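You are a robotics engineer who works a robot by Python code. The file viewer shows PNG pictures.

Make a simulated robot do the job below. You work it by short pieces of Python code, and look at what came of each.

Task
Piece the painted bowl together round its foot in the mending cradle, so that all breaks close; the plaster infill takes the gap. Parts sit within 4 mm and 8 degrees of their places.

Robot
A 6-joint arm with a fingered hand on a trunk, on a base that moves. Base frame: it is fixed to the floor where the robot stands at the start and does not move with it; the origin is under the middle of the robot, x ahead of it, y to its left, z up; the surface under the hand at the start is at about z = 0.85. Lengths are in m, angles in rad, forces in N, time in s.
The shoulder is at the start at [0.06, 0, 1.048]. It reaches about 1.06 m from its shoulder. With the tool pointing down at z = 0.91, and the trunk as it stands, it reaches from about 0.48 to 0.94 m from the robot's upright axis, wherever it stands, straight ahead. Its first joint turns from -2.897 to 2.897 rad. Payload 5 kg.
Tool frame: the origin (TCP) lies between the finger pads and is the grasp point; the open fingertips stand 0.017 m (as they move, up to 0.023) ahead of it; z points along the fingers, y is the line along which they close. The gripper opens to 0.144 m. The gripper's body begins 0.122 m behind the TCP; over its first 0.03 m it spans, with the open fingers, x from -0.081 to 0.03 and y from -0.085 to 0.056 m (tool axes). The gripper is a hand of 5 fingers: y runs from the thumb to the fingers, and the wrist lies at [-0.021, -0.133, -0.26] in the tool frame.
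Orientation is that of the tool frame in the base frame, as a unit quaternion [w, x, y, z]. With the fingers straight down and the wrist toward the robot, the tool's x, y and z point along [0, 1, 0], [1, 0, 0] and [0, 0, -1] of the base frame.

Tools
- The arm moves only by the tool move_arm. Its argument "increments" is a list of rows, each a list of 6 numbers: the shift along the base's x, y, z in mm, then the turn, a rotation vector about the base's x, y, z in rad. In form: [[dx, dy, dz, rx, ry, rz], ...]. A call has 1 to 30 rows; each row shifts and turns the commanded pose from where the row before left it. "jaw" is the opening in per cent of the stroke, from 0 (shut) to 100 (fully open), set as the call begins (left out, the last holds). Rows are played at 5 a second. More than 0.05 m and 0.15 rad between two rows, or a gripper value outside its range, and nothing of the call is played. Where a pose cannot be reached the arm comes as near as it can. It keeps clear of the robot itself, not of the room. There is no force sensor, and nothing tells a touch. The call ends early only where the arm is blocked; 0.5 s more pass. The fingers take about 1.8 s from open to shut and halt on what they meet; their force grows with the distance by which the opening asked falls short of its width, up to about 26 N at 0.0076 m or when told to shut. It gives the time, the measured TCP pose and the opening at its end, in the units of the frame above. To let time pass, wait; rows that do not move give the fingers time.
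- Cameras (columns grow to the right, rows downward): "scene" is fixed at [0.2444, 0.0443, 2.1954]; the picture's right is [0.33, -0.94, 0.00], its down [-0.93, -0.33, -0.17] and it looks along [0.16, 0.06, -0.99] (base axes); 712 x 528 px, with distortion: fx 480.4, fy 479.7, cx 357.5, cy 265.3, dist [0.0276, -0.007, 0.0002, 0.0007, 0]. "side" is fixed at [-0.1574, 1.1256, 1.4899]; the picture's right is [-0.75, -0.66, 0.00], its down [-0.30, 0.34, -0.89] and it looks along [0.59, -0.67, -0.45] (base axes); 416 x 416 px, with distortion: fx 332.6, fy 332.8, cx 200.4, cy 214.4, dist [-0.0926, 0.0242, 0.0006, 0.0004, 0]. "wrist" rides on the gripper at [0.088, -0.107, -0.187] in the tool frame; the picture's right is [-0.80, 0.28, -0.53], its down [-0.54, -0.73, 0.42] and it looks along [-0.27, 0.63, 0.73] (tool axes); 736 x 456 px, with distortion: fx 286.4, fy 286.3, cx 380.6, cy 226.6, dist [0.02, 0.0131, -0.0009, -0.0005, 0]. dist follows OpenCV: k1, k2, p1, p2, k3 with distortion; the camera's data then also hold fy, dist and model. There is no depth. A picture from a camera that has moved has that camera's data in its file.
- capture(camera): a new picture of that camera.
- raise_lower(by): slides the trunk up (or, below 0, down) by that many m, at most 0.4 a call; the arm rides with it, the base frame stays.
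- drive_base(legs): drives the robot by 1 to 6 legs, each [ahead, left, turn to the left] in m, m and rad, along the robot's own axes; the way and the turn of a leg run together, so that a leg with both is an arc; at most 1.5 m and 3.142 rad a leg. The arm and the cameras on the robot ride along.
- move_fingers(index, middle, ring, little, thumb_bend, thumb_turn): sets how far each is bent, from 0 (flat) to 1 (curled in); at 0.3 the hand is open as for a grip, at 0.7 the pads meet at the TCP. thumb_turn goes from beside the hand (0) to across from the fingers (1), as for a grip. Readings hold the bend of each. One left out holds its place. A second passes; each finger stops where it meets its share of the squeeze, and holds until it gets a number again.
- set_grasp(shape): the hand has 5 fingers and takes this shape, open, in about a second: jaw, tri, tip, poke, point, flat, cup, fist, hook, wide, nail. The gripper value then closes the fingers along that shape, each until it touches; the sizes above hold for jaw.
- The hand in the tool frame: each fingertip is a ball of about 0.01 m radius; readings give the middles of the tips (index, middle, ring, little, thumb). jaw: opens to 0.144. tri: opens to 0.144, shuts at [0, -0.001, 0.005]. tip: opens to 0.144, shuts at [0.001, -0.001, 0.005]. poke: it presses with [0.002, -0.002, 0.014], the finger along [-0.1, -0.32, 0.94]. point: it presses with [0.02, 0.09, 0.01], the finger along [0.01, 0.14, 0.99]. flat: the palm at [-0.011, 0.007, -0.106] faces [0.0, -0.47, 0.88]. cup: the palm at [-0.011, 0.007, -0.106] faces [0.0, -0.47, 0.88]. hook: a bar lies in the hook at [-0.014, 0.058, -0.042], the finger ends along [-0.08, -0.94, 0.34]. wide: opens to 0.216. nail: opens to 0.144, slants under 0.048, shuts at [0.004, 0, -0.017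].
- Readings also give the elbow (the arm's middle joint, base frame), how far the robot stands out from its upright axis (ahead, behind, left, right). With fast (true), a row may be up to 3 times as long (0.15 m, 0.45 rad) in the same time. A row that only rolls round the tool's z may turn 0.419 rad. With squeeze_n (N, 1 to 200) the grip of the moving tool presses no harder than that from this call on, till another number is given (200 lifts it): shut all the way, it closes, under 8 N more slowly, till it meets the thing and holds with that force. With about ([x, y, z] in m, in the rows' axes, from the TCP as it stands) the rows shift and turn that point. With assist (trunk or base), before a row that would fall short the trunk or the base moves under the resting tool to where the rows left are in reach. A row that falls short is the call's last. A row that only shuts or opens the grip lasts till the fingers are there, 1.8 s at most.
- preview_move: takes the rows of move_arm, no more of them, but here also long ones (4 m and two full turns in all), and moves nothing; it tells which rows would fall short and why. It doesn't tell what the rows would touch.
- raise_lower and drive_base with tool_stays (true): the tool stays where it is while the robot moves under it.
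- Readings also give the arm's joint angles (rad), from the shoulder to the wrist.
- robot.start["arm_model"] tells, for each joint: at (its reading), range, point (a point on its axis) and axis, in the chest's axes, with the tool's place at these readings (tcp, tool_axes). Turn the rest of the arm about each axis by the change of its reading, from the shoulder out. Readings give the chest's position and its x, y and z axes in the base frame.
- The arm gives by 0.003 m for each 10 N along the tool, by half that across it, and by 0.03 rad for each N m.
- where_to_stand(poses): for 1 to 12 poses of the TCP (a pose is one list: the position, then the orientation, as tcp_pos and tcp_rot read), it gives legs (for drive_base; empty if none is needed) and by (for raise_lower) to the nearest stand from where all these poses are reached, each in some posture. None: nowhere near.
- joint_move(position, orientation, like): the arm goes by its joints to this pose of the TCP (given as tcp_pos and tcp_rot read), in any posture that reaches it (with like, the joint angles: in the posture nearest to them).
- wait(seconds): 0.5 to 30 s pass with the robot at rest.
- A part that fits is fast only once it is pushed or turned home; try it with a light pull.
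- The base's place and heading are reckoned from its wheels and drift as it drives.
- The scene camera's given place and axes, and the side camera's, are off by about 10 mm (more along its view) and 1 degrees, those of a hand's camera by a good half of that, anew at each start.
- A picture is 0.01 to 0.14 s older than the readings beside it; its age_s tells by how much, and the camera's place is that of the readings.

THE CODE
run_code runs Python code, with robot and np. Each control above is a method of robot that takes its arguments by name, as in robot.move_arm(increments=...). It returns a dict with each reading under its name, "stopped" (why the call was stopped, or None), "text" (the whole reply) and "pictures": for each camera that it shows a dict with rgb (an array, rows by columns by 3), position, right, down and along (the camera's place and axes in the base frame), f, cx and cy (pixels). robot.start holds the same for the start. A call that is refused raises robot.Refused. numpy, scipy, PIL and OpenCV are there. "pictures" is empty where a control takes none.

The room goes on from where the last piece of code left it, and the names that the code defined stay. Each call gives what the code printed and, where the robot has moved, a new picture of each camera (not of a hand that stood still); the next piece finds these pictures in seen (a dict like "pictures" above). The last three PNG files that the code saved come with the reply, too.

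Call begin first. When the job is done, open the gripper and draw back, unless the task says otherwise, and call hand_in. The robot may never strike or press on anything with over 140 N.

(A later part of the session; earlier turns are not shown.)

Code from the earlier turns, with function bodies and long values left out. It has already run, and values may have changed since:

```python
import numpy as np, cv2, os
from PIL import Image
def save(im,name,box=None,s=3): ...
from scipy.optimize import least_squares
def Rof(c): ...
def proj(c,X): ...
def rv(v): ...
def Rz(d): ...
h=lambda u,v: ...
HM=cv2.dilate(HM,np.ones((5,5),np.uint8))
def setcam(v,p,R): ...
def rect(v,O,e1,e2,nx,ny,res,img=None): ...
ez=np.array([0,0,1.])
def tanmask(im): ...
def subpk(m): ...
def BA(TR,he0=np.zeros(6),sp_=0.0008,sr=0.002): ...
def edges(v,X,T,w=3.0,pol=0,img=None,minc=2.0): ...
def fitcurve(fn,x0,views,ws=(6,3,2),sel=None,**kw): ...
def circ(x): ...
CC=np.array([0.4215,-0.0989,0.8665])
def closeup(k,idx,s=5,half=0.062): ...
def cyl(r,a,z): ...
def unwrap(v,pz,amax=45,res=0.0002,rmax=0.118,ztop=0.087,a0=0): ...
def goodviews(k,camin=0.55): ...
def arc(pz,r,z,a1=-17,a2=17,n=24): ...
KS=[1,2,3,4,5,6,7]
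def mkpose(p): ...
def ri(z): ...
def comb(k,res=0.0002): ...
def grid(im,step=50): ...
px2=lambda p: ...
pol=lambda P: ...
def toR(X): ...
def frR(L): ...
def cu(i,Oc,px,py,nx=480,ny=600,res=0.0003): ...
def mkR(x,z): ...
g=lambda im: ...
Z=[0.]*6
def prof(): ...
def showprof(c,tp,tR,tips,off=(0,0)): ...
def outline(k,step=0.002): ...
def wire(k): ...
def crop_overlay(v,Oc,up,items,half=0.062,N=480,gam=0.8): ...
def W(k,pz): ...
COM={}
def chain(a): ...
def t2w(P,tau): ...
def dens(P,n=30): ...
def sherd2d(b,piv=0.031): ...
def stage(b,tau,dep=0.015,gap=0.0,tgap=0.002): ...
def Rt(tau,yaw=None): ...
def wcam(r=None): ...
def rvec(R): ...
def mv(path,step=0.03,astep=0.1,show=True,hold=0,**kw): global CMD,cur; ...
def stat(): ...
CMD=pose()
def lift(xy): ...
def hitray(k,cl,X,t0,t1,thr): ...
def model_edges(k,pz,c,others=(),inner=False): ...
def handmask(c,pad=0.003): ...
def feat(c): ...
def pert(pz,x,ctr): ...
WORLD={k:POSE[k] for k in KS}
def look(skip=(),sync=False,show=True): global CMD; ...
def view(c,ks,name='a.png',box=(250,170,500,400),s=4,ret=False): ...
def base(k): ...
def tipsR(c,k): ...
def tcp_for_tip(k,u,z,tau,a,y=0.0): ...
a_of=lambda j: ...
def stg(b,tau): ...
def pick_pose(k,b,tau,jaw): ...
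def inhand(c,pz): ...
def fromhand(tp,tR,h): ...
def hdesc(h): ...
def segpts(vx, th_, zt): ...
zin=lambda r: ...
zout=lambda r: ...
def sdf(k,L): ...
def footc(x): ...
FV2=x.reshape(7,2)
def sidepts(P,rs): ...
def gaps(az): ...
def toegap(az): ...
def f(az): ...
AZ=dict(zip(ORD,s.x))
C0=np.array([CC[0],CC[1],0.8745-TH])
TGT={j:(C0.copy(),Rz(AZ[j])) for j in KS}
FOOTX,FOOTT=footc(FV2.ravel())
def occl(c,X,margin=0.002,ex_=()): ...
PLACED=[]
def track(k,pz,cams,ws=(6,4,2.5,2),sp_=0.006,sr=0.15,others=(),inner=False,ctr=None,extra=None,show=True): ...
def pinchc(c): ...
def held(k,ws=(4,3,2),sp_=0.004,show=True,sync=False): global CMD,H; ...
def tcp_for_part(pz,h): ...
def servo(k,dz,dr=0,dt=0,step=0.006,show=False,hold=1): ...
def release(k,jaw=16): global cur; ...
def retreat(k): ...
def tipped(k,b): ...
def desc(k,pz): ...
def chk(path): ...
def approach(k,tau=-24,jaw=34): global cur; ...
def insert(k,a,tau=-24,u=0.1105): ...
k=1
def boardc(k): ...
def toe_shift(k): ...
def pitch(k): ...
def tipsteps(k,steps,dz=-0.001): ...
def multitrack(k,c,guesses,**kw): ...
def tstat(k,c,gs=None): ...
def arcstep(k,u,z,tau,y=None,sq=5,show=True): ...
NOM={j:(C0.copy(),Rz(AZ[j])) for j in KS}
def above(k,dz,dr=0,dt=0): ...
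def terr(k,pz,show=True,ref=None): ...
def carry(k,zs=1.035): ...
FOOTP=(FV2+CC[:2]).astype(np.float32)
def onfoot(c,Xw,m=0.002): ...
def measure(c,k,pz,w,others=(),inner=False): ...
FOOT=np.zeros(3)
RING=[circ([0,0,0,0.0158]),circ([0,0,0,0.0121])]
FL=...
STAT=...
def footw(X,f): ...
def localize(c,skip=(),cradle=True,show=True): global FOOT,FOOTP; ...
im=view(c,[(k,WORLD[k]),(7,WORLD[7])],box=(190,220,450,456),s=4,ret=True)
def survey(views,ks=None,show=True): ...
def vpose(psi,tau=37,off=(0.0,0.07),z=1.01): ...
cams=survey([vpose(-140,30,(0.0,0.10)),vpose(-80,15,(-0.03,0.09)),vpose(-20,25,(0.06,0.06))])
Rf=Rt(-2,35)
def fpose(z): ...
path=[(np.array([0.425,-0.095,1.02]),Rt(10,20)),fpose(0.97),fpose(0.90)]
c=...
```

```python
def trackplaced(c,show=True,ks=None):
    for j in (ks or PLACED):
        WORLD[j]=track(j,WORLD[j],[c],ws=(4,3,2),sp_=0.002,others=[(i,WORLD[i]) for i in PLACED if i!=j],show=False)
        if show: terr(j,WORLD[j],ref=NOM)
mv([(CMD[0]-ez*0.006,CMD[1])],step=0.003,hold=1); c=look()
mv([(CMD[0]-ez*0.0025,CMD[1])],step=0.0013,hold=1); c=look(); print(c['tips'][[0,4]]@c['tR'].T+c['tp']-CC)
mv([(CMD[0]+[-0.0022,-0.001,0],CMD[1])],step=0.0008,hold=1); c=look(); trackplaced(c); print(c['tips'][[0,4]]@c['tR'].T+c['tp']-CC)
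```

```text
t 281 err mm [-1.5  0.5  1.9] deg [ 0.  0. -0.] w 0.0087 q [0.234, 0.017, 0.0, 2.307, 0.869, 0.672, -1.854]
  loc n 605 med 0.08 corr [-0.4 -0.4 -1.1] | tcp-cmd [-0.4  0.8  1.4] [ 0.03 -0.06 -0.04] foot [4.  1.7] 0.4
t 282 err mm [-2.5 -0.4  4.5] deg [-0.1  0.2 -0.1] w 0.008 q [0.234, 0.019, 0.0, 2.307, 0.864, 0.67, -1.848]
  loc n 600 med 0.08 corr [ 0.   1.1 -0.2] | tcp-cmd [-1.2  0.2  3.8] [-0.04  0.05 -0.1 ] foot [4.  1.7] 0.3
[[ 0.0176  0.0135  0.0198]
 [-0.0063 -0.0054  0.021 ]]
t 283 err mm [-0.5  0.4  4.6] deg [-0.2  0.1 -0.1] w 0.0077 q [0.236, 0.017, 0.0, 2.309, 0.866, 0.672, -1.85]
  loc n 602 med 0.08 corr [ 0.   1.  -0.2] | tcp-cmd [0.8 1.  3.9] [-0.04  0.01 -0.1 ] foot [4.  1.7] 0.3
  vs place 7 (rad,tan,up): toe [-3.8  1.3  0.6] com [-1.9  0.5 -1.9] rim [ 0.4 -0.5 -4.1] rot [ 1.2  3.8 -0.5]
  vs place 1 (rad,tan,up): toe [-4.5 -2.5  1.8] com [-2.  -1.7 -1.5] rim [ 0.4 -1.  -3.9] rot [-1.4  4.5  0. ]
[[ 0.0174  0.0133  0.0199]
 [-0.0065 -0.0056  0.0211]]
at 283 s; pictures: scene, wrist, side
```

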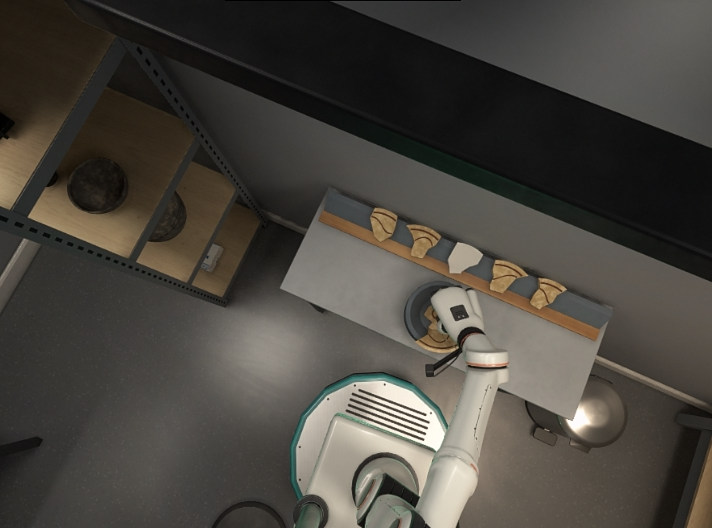

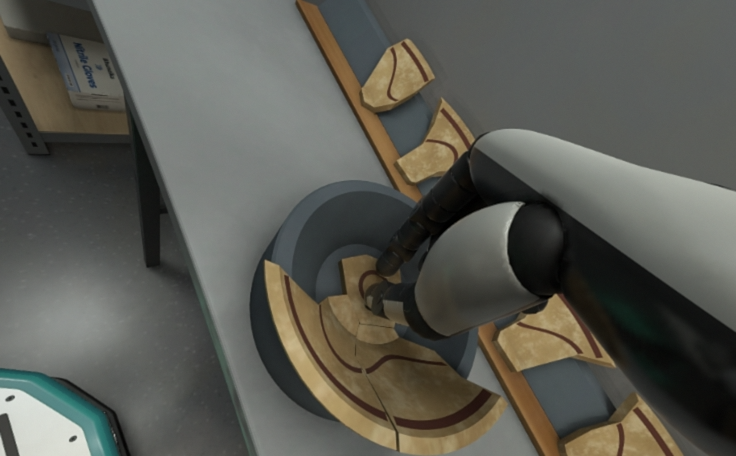

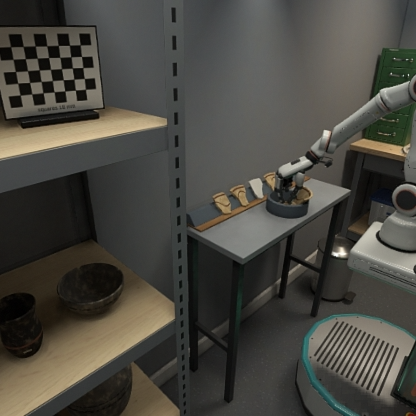

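```python
mv([(CMD[0]+ez*0.0027,CMD[1])],step=0.0014,hold=1); c=look(); print(c['tips'][[0,4]]@c['tR'].T+c['tp']-CC)
mv([(CMD[0]+[-0.0018,-0.0008,0],CMD[1])],step=0.0007,hold=1); c=look(); trackplaced(c); print(c['tips'][[0,4]]@c['tR'].T+c['tp']-CC)
```

```text
t 284 err mm [-0.8  0.1  2.2] deg [-0.2  0.1  0. ] w 0.0089 q [0.237, 0.016, 0.0, 2.311, 0.864, 0.674, -1.854]
  loc n 607 med 0.09 corr [ 0.3 -0.3  0.5] | tcp-cmd [0.6 0.7 1.4] [-0.02 -0.03 -0.06] foot [3.9 1.7] 0.4
[[ 0.0172  0.013   0.0202]
 [-0.009  -0.0071  0.0196]]
t 285 err mm [-1.9  0.5  2.7] deg [-0.2  0.1 -0.1] w 0.0094 q [0.241, 0.01, 0.0, 2.316, 0.864, 0.677, -1.857]
  loc n 602 med 0.08 corr [-0.5  1.4  0.1] | tcp-cmd [-0.1  0.3  1.5] [-0.02 -0.   -0.07] foot [4.1 1.7] 0.7
  vs place 7 (rad,tan,up): toe [-3.8  1.5  0.5] com [-1.9  0.6 -2. ] rim [ 0.3 -0.4 -4.2] rot [ 1.1  3.8 -0.5]
  vs place 1 (rad,tan,up): toe [-4.4 -2.6  1.9] com [-1.9 -1.7 -1.3] rim [ 0.4 -0.9 -3.8] rot [-1.4  4.5  0.1]
[[ 0.0147  0.0118  0.0202]
 [-0.0106 -0.0089  0.0212]]
at 285 s; pictures: scene, wrist, side
```

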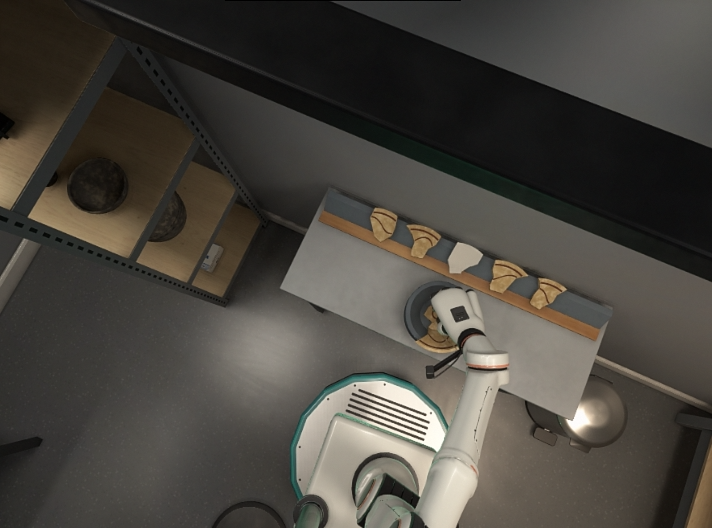

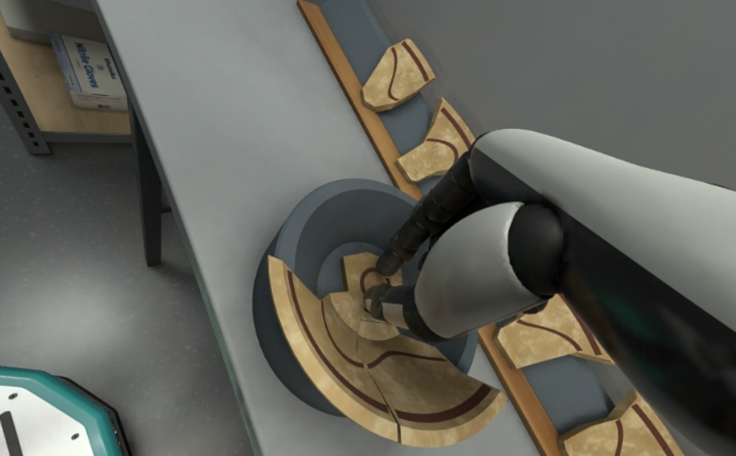

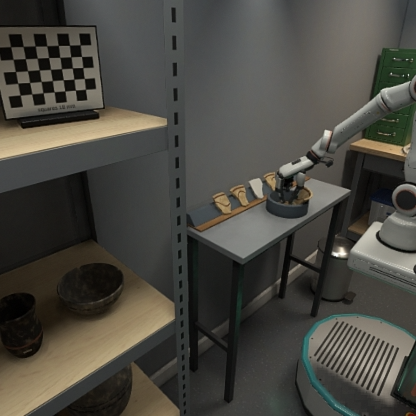

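```python
mv([(CMD[0]+ez*0.003,CMD[1])],step=0.0015,show=False)
mv([(CMD[0]+[0.006,0.003,0],CMD[1])],step=0.003,hold=1,show=False)
mv([(CMD[0]-ez*0.0048,CMD[1])],step=0.0013,hold=1,show=False); c=look(); print((c['tips'][[0,4]]@c['tR'].T+c['tp']-CC).round(4).tolist())
for n in range(4):
    mv([(CMD[0]+[-0.0016,-0.0007,0],CMD[1])],step=0.0006,hold=1,show=False); c=look(); print((c['tips'][[0,4]]@c['tR'].T+c['tp']-CC).round(4).tolist())
    if np.linalg.norm(FOOT[:2])<0.0012: break
trackplaced(c)
```

```text
loc n 616 med 0.08 corr [-0.   1.   0.3] | tcp-cmd [-0.2  0.3  3. ] [-0.05  0.05 -0.07] foot [4.2 1.7] 0.5
[[0.0205, 0.0149, 0.0199], [-0.0045, -0.0049, 0.0211]]
  loc n 610 med 0.08 corr [-0.8  1.  -1.5] | tcp-cmd [0.5 0.8 2.6] [-0.06  0.01 -0.05] foot [4.1 1.7] 0.5
[[0.0197, 0.0146, 0.0195], [-0.0054, -0.0052, 0.0207]]
  loc n 609 med 0.08 corr [ 0.3  0.1 -1.5] | tcp-cmd [0.9 0.9 3. ] [-0.01 -0.09 -0.06] foot [3.9 1.6] 0.3
[[0.0185, 0.0141, 0.02], [-0.0048, -0.0041, 0.0209]]
  loc n 605 med 0.09 corr [-0.7  0.7 -0.5] | tcp-cmd [1.  1.2 2.7] [-0.03 -0.07 -0.05] foot [3.9 1.6] 0.4
[[0.017, 0.0136, 0.0197], [-0.0082, -0.0068, 0.0206]]
  loc n 593 med 0.08 corr [-0.6  0.4  0.6] | tcp-cmd [1.1 1.3 3. ] [-0.06 -0.06 -0.05] foot [3.9 1.6] 0.5
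[[0.0155, 0.0131, 0.02], [-0.0092, -0.0065, 0.0218]]
  vs place 7 (rad,tan,up): toe [-3.7  1.6  0.3] com [-1.8  0.8 -2.2] rim [ 0.4 -0.  -4.4] rot [ 1.   3.8 -0.4]
  vs place 1 (rad,tan,up): toe [-4.4 -2.7  1.9] com [-1.9 -1.7 -1.3] rim [ 0.4 -0.9 -3.7] rot [-1.4  4.5  0.2]
at 292 s; pictures: scene, wrist, side
```

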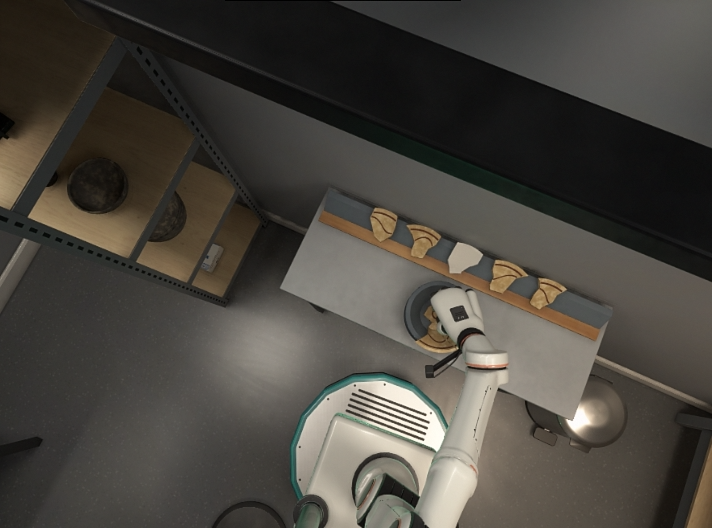

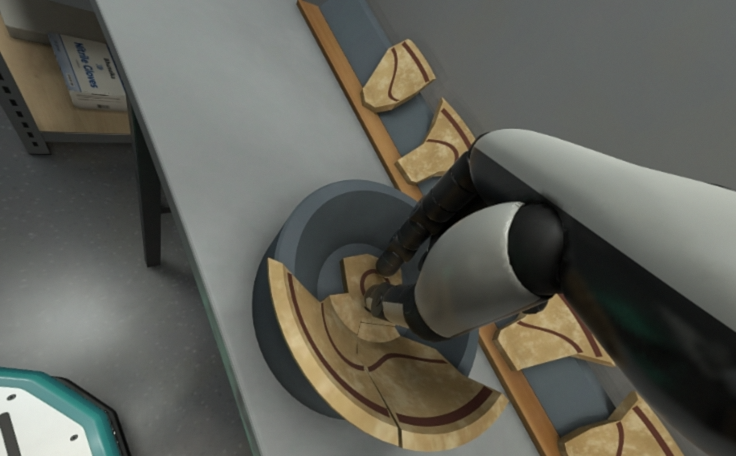

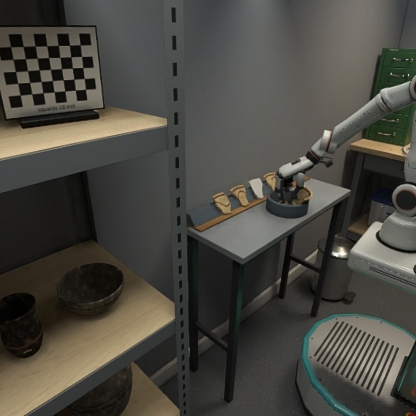

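```python
mv([(CMD[0]+ez*0.02,CMD[1])],step=0.005,show=False)
mv([(np.array([CC[0],CC[1],1.0]),Rt(0,35))],step=0.02)
cur=robot.set_grasp(shape='poke'); cur=robot.move_arm(increments=[Z]*6); print(cur['bend'],cur['gripper_width'],np.array(cur['fingertips']))
c=wcam(); save(c['rgb'],'a.png',(220,100,620,420),3)
```

```text
t 295 err mm [-1.2  1.4  0.2] deg [-0.4 -0.2  0.2] w 0.0085 q [0.223, -0.155, 0.0, 2.173, 0.445, 0.906, -1.485]
[0.71, 0.93, 0.95, 0.96, 1.0, 1.0] 0.0 [[ 0.0031  0.0002  0.0035]
 [-0.0129 -0.0049 -0.0665]
 [-0.036  -0.0093 -0.0775]
 [-0.053  -0.0117 -0.0866]
 [ 0.0091 -0.0048 -0.058 ]]
at 298 s; pictures: scene, wrist, side, a.png
```

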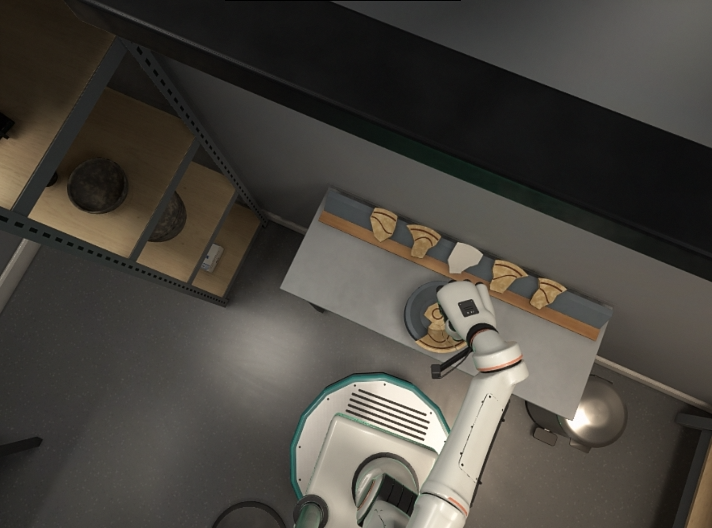

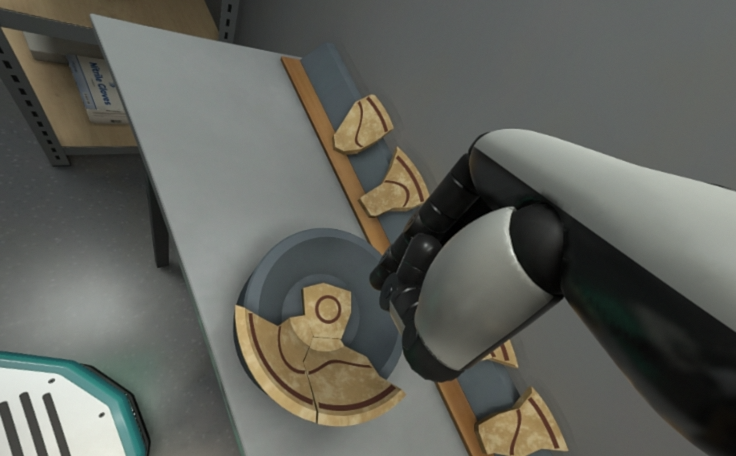

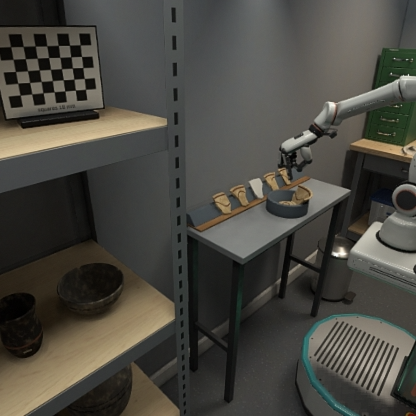

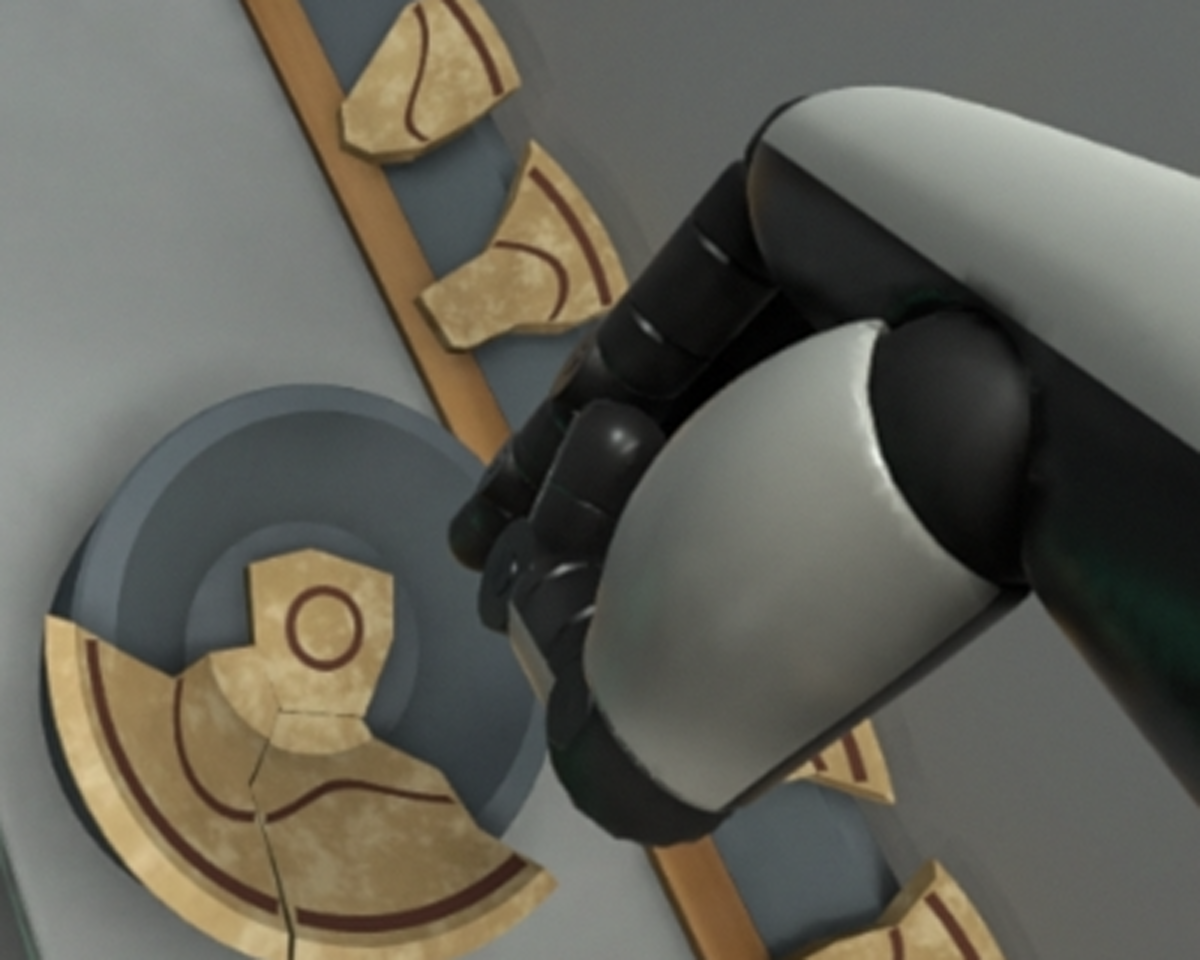

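```python
handmask_tip=handmask
def handmask(c,pad=0.003):
    if cur['shape']=='poke':
        m=np.zeros((456,736),np.uint8); cv2.fillPoly(m,[np.array([[366,278],[385,245],[420,195],[466,146],[480,128],[520,124],[620,160],[736,184],[736,456],[688,456],[610,380],[556,306],[460,378],[435,385],[405,368],[395,335],[377,308],[376,294],[368,288]])],1); return m
    if cur['shape'] in ('jaw','tri'): return HM
    return handmask_tip(c,pad)
p,q=FOOTP[6].astype(float),FOOTP[0].astype(float); t=(q-p)/np.linalg.norm(q-p); nrm=np.array([-t[1],t[0]]); dE=(p-CC[:2])@nrm; print('edge normal',np.degrees(np.arctan2(nrm[1],nrm[0])),dE,(p-CC[:2])@t,(q-CC[:2])@t)
N3=np.r_[nrm,0]; T3=np.r_[t,0]; Rpk=Rt(0,40); BALL=np.array([0.0031,0.0002,0.0035])
def ball(r,h,s=0.002): return CC+N3*r+T3*s+ez*h-Rpk@BALL,Rpk
def ballpos(c): b=c['tips'][0]@c['tR'].T+c['tp']-CC; return (np.array([b@N3,b@T3,b[2]])*1000).round(1)
mv([ball(0.043,0.06)],step=0.015,hold=1); c=look(sync=True); print(ballpos(c))
mv([ball(0.044,0.025)],step=0.006,hold=1); c=look(sync=True); print(ballpos(c))
mv([ball(0.0435,0.016)],step=0.003,hold=1); c=look(sync=True); print(ballpos(c))
view(c,[],box=(260,200,460,380),s=5)
```

```text
edge normal 47.49548538870511 0.03167975514174705 -0.01107281197648175 0.025297647426297143
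t 300 err mm [0.4 0.4 1.4] deg [-0.2 -0.1  0.1] w 0.0 q [0.152, 0.037, 0.0, 2.159, 0.627, 0.766, -1.646]
  loc n 683 med 0.07 corr [-0.2  0.7 -0.8] | tcp-cmd [-0.1  1.6  0. ] [-0.13  0.02  0.07] foot [3.9 1.6] 0.2
[44.9  0.9 58.4]
t 301 err mm [-3.1 -1.6  0.9] deg [0. 0. 0.] w 0.0 q [0.157, 0.094, 0.0, 2.192, 0.742, 0.7, -1.749]
  loc n 643 med 0.09 corr [-0.7 -1.1 -0.7] | tcp-cmd [-0.7 -0.5  0.3] [-0.02 -0.01 -0.05] foot [3.9 1.6] 0.2
[44.   1.8 23.7]
t 302 err mm [-1.  -0.4 -0.1] deg [0. 0. 0.] w 0.0 q [0.157, 0.113, 0.0, 2.199, 0.78, 0.681, -1.782]
  loc n 595 med 0.09 corr [ 0.4  1.3 -0.5] | tcp-cmd [ 0.  -0.1 -0.7] [-0.07 -0.08 -0.03] foot [3.9 1.6] 0.4
[44.3  2.1 13.7]
at 302 s; pictures: scene, wrist, side, a.png
```

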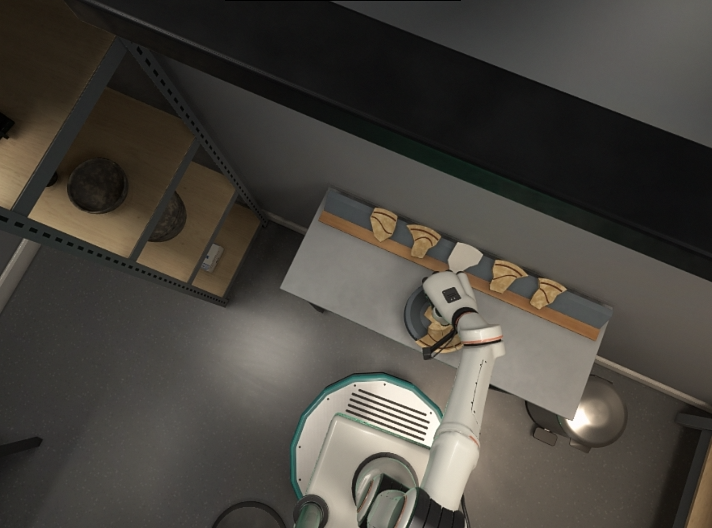

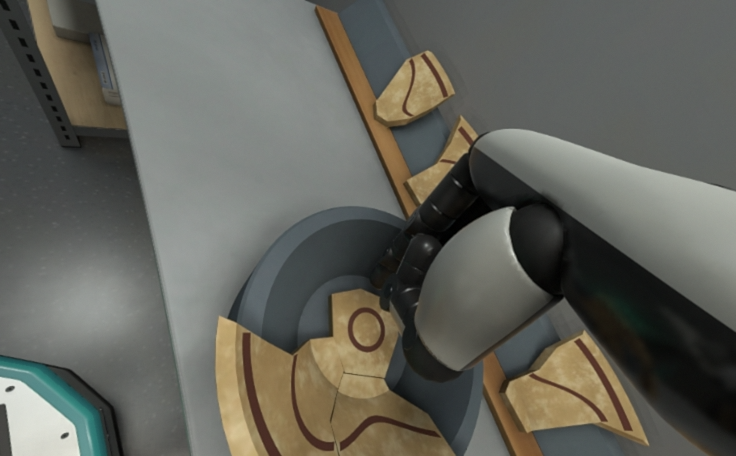

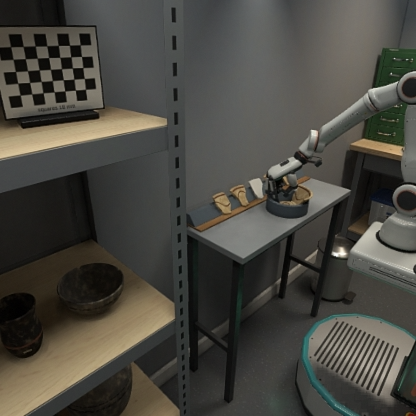

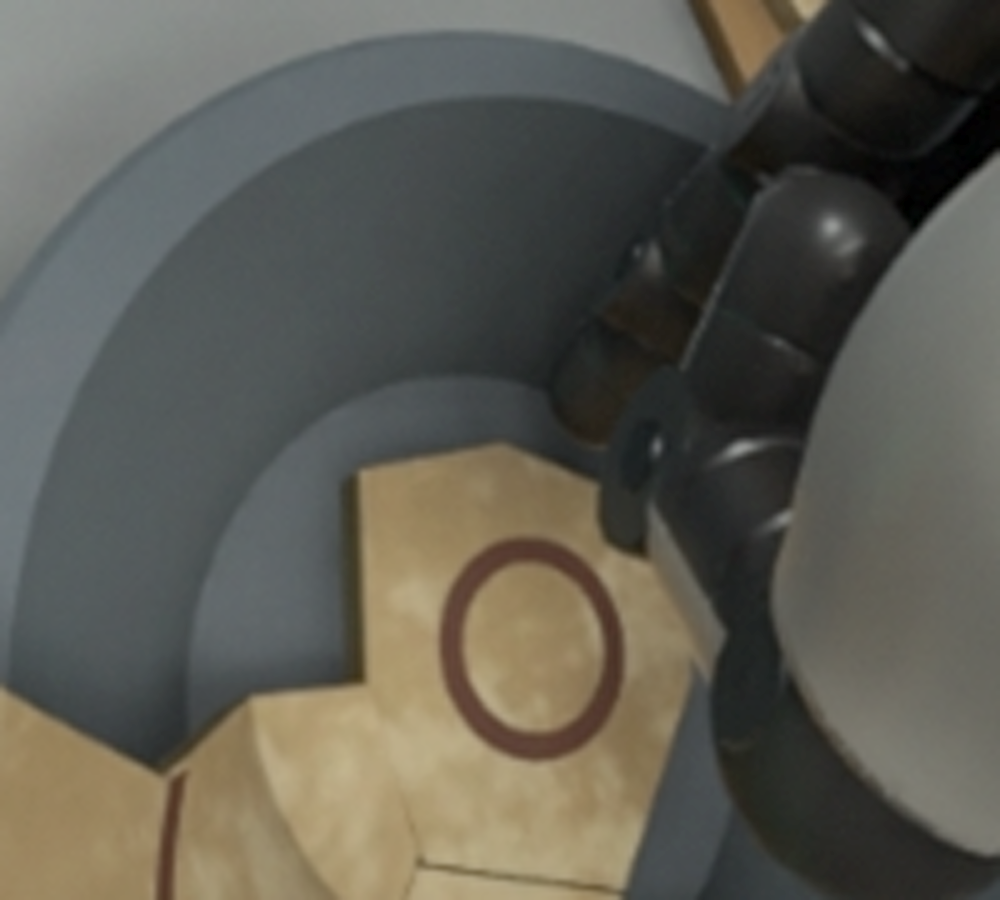

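```python
mv([(CMD[0]-N3*0.0028-ez*0.0017,CMD[1])],step=0.0012,hold=1,show=False); c=look(); print(ballpos(c))
for n in range(7):
    d=-np.r_[FOOT[:2],0]; d/=np.linalg.norm(d); 
    if d@-N3<0.8: d=-N3*0.85+T3*0.53*np.sign(d@T3)
    mv([(CMD[0]+d*0.0011,CMD[1])],step=0.0006,hold=1,show=False); c=look(); print(ballpos(c))
    if FOOT[:2]@nrm<0.0003: break
trackplaced(c); view(c,[],box=(200,200,480,456),s=4)
```

```text
loc n 590 med 0.09 corr [-0.5  1.   0.2] | tcp-cmd [0.8 0.  0.1] [-0.01 -0.03  0.01] foot [3.9 1.6] 0.4
[42.   2.7 12.1]
  loc n 581 med 0.08 corr [-0.1  1.4 -1. ] | tcp-cmd [ 0.4 -0.1  0.6] [-0.   -0.06  0.  ] foot [3.9 1.6] 0.5
[40.7  2.  12.6]
  loc n 580 med 0.09 corr [-0.1  1.3 -1. ] | tcp-cmd [1.5 0.4 0.6] [-0.01 -0.03  0.  ] foot [3.9 1.6] 0.5
[40.8  2.1 12.5]
  loc n 552 med 0.09 corr [0.1 0.1 0.5] | tcp-cmd [1.1 0.4 0.3] [-0.   -0.01  0.01] foot [3.9 1.6] 0.3
[39.5  1.2 12.2]
  loc n 544 med 0.09 corr [ 0.5  1.1 -0.8] | tcp-cmd [0.8 0.6 0.9] [ 0.02 -0.01 -0.  ] foot [3.9 1.6] 0.4
[38.   0.8 13.7]
  loc n 540 med 0.08 corr [-0.9 -0.3  1.1] | tcp-cmd [1.3 0.  0.3] [ 0.01 -0.02  0.  ] foot [3.3 0.4] 0.8
[36.9  1.1 13.1]
  loc n 531 med 0.09 corr [ 0.1 -0.4 -1.2] | tcp-cmd [1.1 0.1 0.6] [ 0.   -0.03  0.01] foot [ 2.3 -0.5] 1.5
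[35.9  0.2 13.3]
  loc n 527 med 0.09 corr [-1.   0.4  0.6] | tcp-cmd [1.5 0.3 0.5] [-0.01 -0.03  0.  ] foot [ 2.4 -0.4] 1.6
[39.7  1.5 11.7]
  vs place 7 (rad,tan,up): toe [-1.4  0.7 -0.7] com [-0.5  1.3 -1.8] rim [ 0.5  1.8 -2.9] rot [0.3 1.8 1.2]
  vs place 1 (rad,tan,up): toe [-3.2 -2.4  1.4] com [-1.4 -1.5 -0.9] rim [ 0.3 -0.7 -2.6] rot [-1.4  3.2  0.2]
at 310 s; pictures: scene, wrist, side, a.png
```

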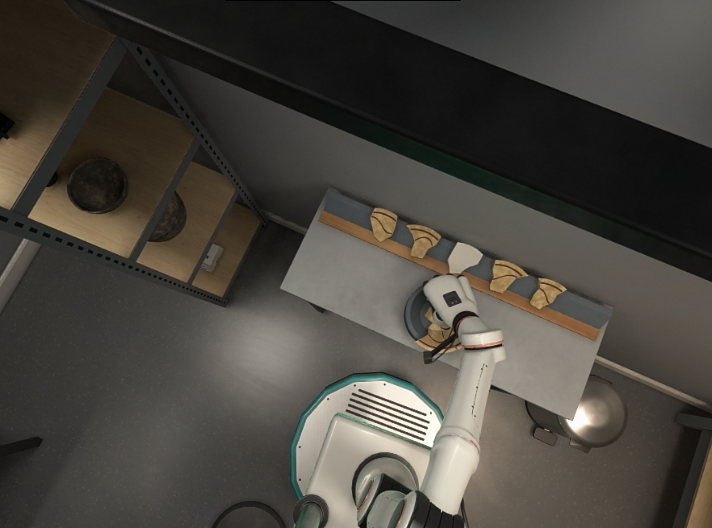

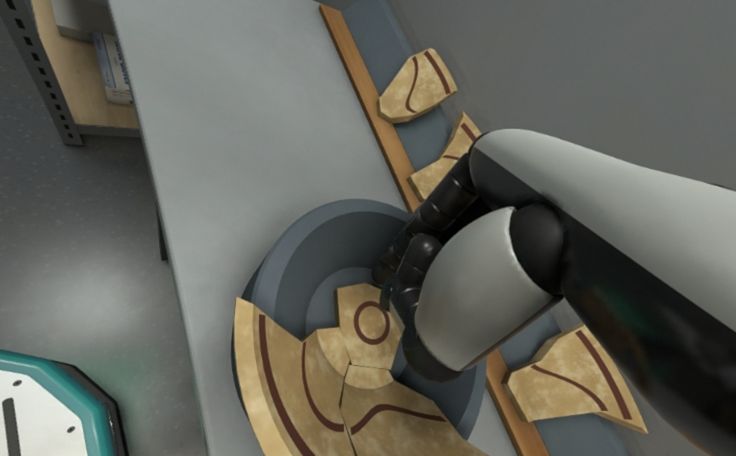

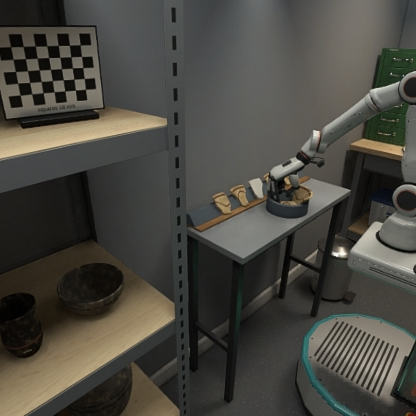

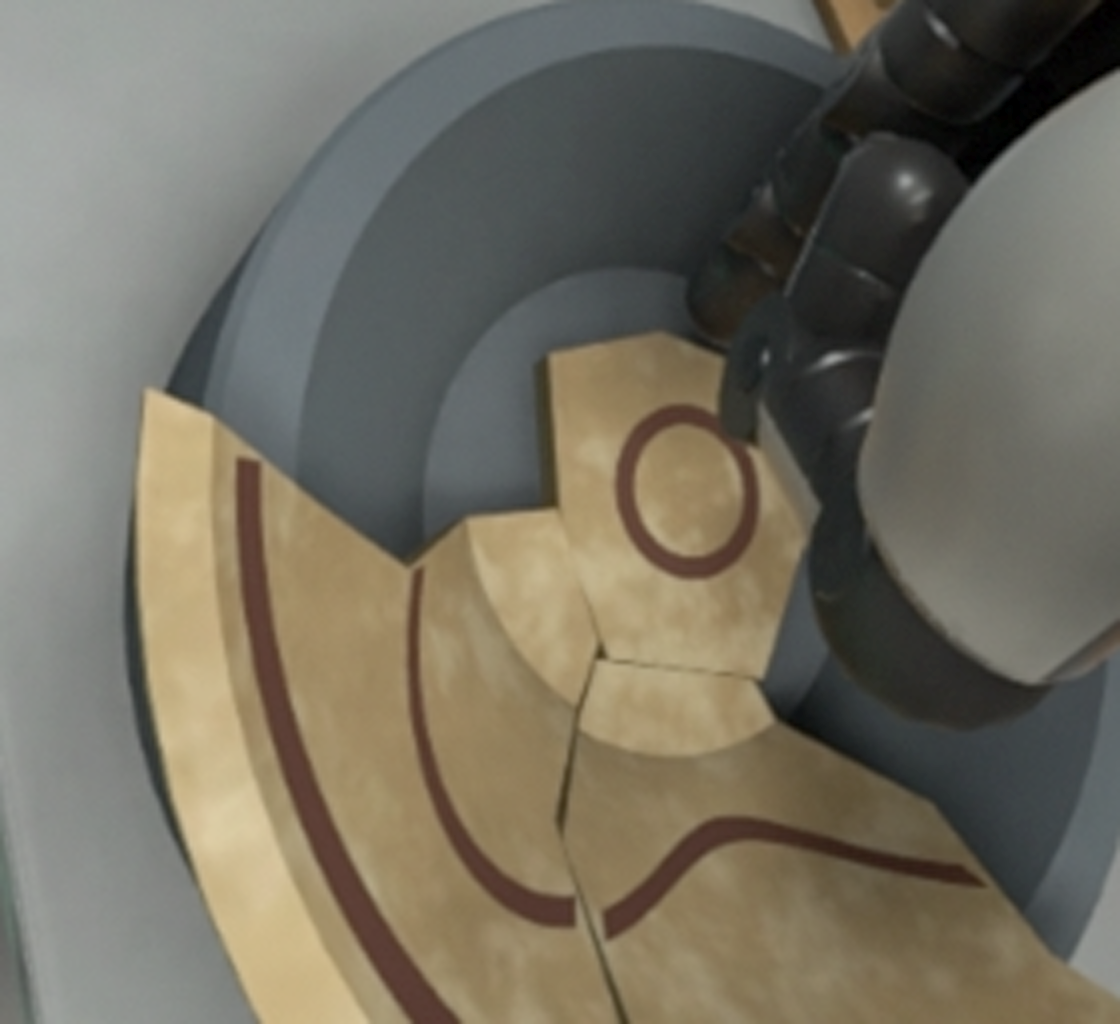

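```python
mv([(CMD[0]+N3*0.004,CMD[1]),(CMD[0]+N3*0.006+ez*0.015,CMD[1])],step=0.003,hold=1,show=False); c=look(sync=True); print(ballpos(c),c['tips'][0])
p,q=FOOTP[0].astype(float),FOOTP[1].astype(float); t=(q-p)/np.linalg.norm(q-p); nrm=np.array([-t[1],t[0]]); dE=(p-CC[:2])@nrm; print('edge normal',np.degrees(np.arctan2(nrm[1],nrm[0])),dE,(p-CC[:2])@t,(q-CC[:2])@t)
N3=np.r_[nrm,0]; T3=np.r_[t,0]; Rpk=Rt(0,0); BALL=c['tips'][0].copy()
s0=0.5*((p+q)-2*CC[:2])@t+0.002
path=[ball(dE+0.009,0.035,s0)]
if chk(path):
    mv(path,step=0.006,astep=0.06,hold=1,show=False); c=look(sync=True); BALL=c['tips'][0].copy(); print(ballpos(c))
    mv([ball(dE+0.0095,0.018,s0)],step=0.004,hold=1,show=False); c=look(sync=True); print(ballpos(c))
    mv([ball(dE+0.009,0.0125,s0)],step=0.002,hold=1,show=False); c=look(sync=True); print(ballpos(c))
    for n in range(8):
        d=-np.r_[FOOT[:2],0]; d/=np.linalg.norm(d)
        if d@-N3<0.8: d=-N3*0.85+T3*0.53*np.sign(d@T3)
        mv([(CMD[0]+d*0.0009,CMD[1])],step=0.0006,hold=1,show=False); c=look(); print(ballpos(c))
        if FOOT[:2]@nrm<0.0004: break
    trackplaced(c); view(c,[],box=(200,200,480,456),s=4)
```

```text
loc n 640 med 0.09 corr [-1.4  0.4 -0.1] | tcp-cmd [ 1.1 -0.6  0.7] [ 0.01 -0.08  0.01] foot [ 2.4 -0.5] 1.3
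[38.4 -0.1 28.6] [ 0.0028 -0.0014  0.0042]
edge normal -30.28242339974514 0.030915111002181733 -0.02337905999430594 0.0012967578721444625
  loc n 541 med 0.08 corr [-0.5 -0.9 -0.8] | tcp-cmd [-0.3  0.8 -0.8] [ 0.14  0.09 -0.09] foot [ 2.3 -0.6] 1.3
[39.3 -9.6 34.2]
  loc n 476 med 0.09 corr [0.3 0.9 1.5] | tcp-cmd [-0.6 -0.1  0.4] [ 0.06  0.09 -0.07] foot [ 2.3 -0.6] 1.3
[40.  -8.7 18.4]
  loc n 460 med 0.09 corr [-1.  -0.7 -0.6] | tcp-cmd [ 0.3 -0.1 -0.4] [ 0.07  0.12 -0.05] foot [ 2.3 -0.7] 1.2
[40.2 -9.1 12.1]
  loc n 462 med 0.10 corr [-0.9 -0.8 -0.6] | tcp-cmd [ 0.8 -0.2  0.1] [-0.   -0.02 -0.02] foot [ 2.3 -0.7] 1.3
[40.1 -9.1 12.3]
  loc n 462 med 0.09 corr [-1.6  0.2 -0.1] | tcp-cmd [0.8 0.4 0.2] [ 0.01 -0.08 -0.04] foot [ 2.3 -0.6] 1.3
[38.9 -9.4 12.4]
  loc n 460 med 0.09 corr [-0.6  0.5  0.5] | tcp-cmd [ 0.1 -0.2  0.4] [ 0.01 -0.02 -0.02] foot [ 2.3 -0.6] 1.3
[40.5 -9.9 11.5]
  loc n 461 med 0.09 corr [-0.6  0.5  0.5] | tcp-cmd [ 1.1 -0.4  0.4] [ 0.   -0.03 -0.01] foot [ 2.3 -0.6] 1.4
[ 40.6 -10.   11.5]
  loc n 462 med 0.10 corr [-0.   0.1  0.3] | tcp-cmd [ 0.1 -0.8  0.6] [ 0.01 -0.07 -0.  ] foot [0.6 0.5] 1.4
[37.1 -7.5 13.1]
  vs place 7 (rad,tan,up): toe [-1.6 -0.1  0.9] com [-0.3  0.6 -0.8] rim [ 1.3  1.1 -2.3] rot [0.5 2.7 1.4]
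  vs place 1 (rad,tan,up): toe [-2.2 -4.   2.7] com [-0.8 -2.   1. ] rim [ 0.5 -0.4 -0.3] rot [-1.7  2.4  1.3]
at 321 s; pictures: scene, wrist, side, a.png
```

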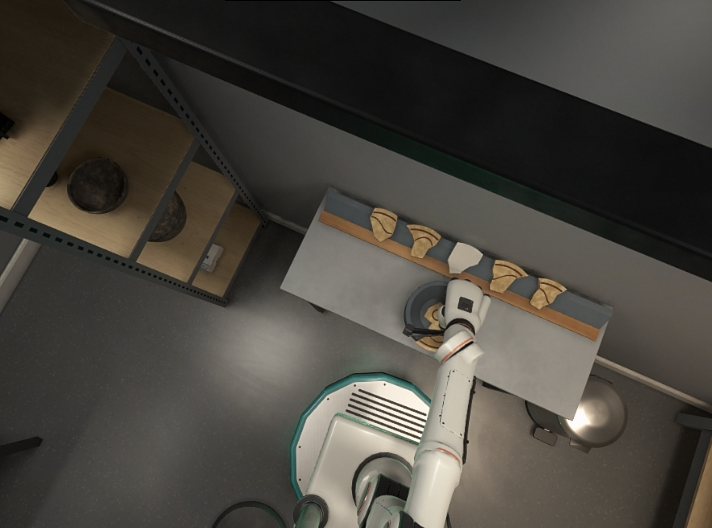

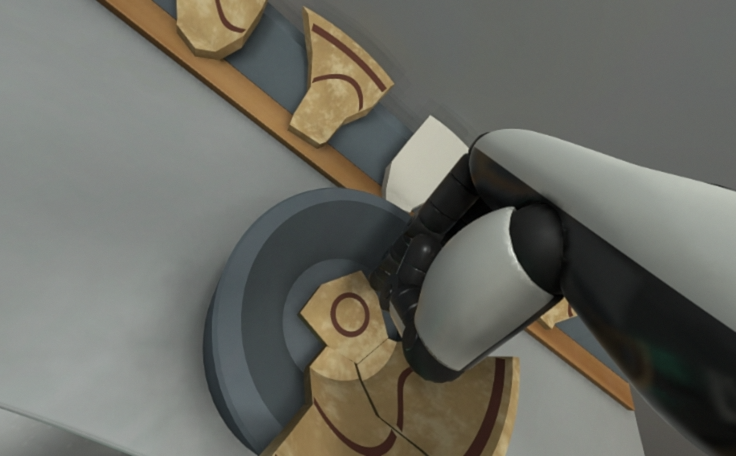

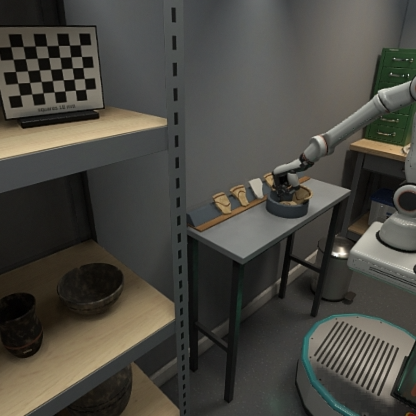

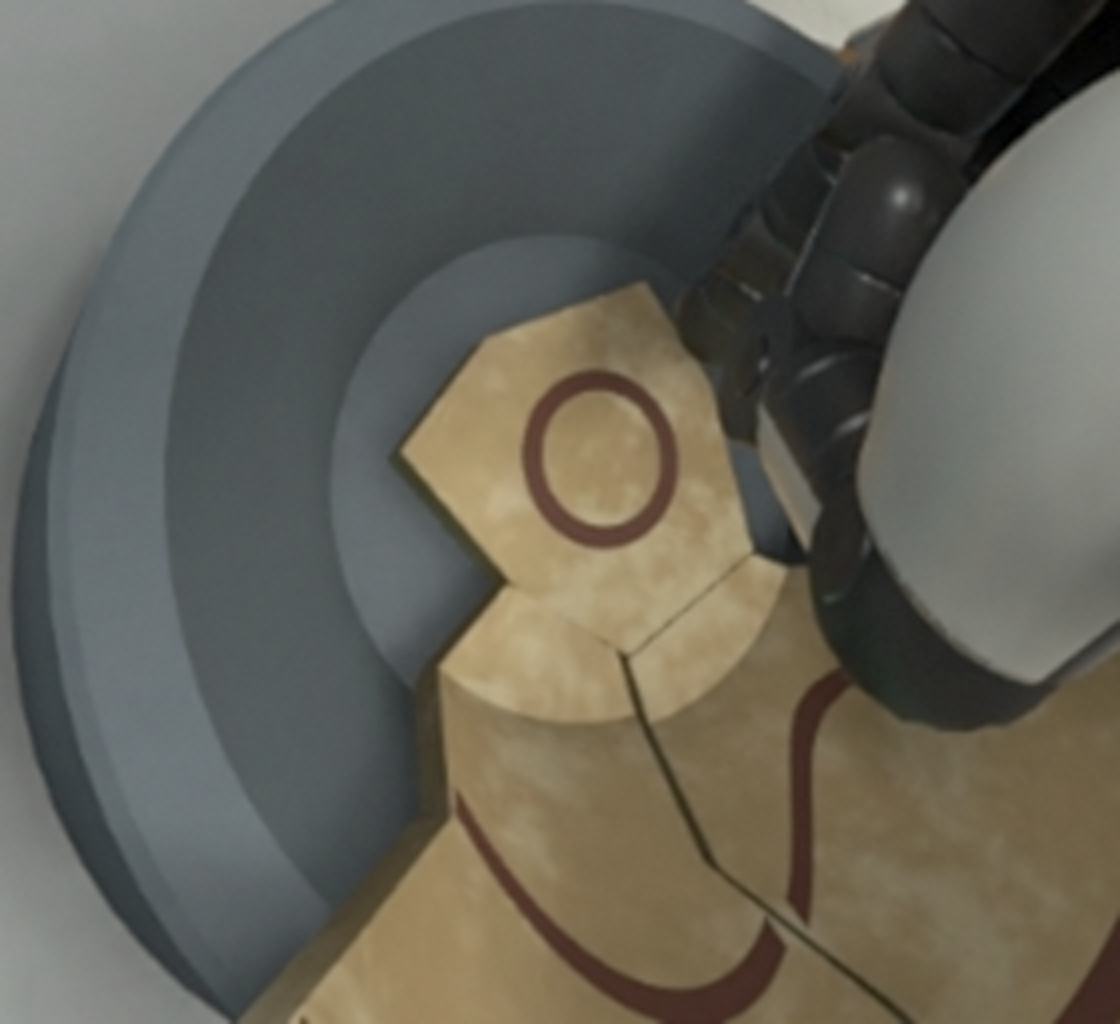

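```python
mv([(CMD[0]+N3*0.003,CMD[1]),(CMD[0]+N3*0.004+ez*0.015,CMD[1])],step=0.003,show=False)
mv([(np.array([CC[0]+0.02,CC[1]-0.01,1.01]),Rt(5,0))],step=0.015,show=False)
cur=robot.set_grasp(shape='tip'); cur=robot.move_arm(increments=[Z]*7,jaw=16)
AZ0=dict(AZ)
def retarget(f=None):
    f=FOOT if f is None else f
    for j in KS:
        AZ[j]=AZ0[j]+np.degrees(f[2]); NOM[j]=(C0+[f[0],f[1],0],Rz(AZ[j])); TGT[j]=(C0+[0.5*f[0],0.5*f[1],0],Rz(AZ[j]))
retarget()
cams=survey([vpose(-20,20,(0.03,0.08)),vpose(-80,15,(-0.03,0.09)),vpose(-140,30,(0.0,0.10))]); retarget(); print(FOOT)
view(cams[0],[(j,WORLD[j]) for j in PLACED],box=(200,60,480,330))
```

```text
loc n 670 med 0.06 corr [0.3 0.7 0.7] | tcp-cmd [-0.2 -0.3  1.1] [-0.17 -0.1   0.04] foot [0.9 0.6] 1.4
  loc n 654 med 0.09 corr [-0.8 -0.7  0.9] | tcp-cmd [-0.3  0.8  0.1] [-0.1 -0.   0.1] foot [0.9 0.6] 1.5
  loc n 547 med 0.10 corr [-0.   0.1  0.2] | tcp-cmd [-0.7 -0.2 -0.5] [-0.47  0.3   0.03] foot [1.  0.6] 1.5
  track 7 n 794 med px 0.12 moved [0.4 0.2 0.2] [-1.3  0.5 -0.4] sd [0.05 0.09 0.33] [0.17 0.2  0.09]
  vs place 7 (rad,tan,up): toe [-0.6 -0.5  0.2] com [ 0.1 -1.1 -0.6] rim [ 0.9 -1.6 -1.3] rot [ 0.6  1.3 -0.3]
  track 1 n 850 med px 0.12 moved [ 0.  -1.1 -2.3] [-0.  -0.  -0.4] sd [0.05 0.07 0.19] [0.18 0.13 0.08]
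  vs place 1 (rad,tan,up): toe [-1.3 -2.8  0.4] com [ 0.  -2.2 -1.3] rim [ 1.3 -1.6 -2.6] rot [-1.7  2.4 -0.4]
[0.001  0.0006 0.0269]
at 337 s; pictures: scene, wrist, side, a.png
```

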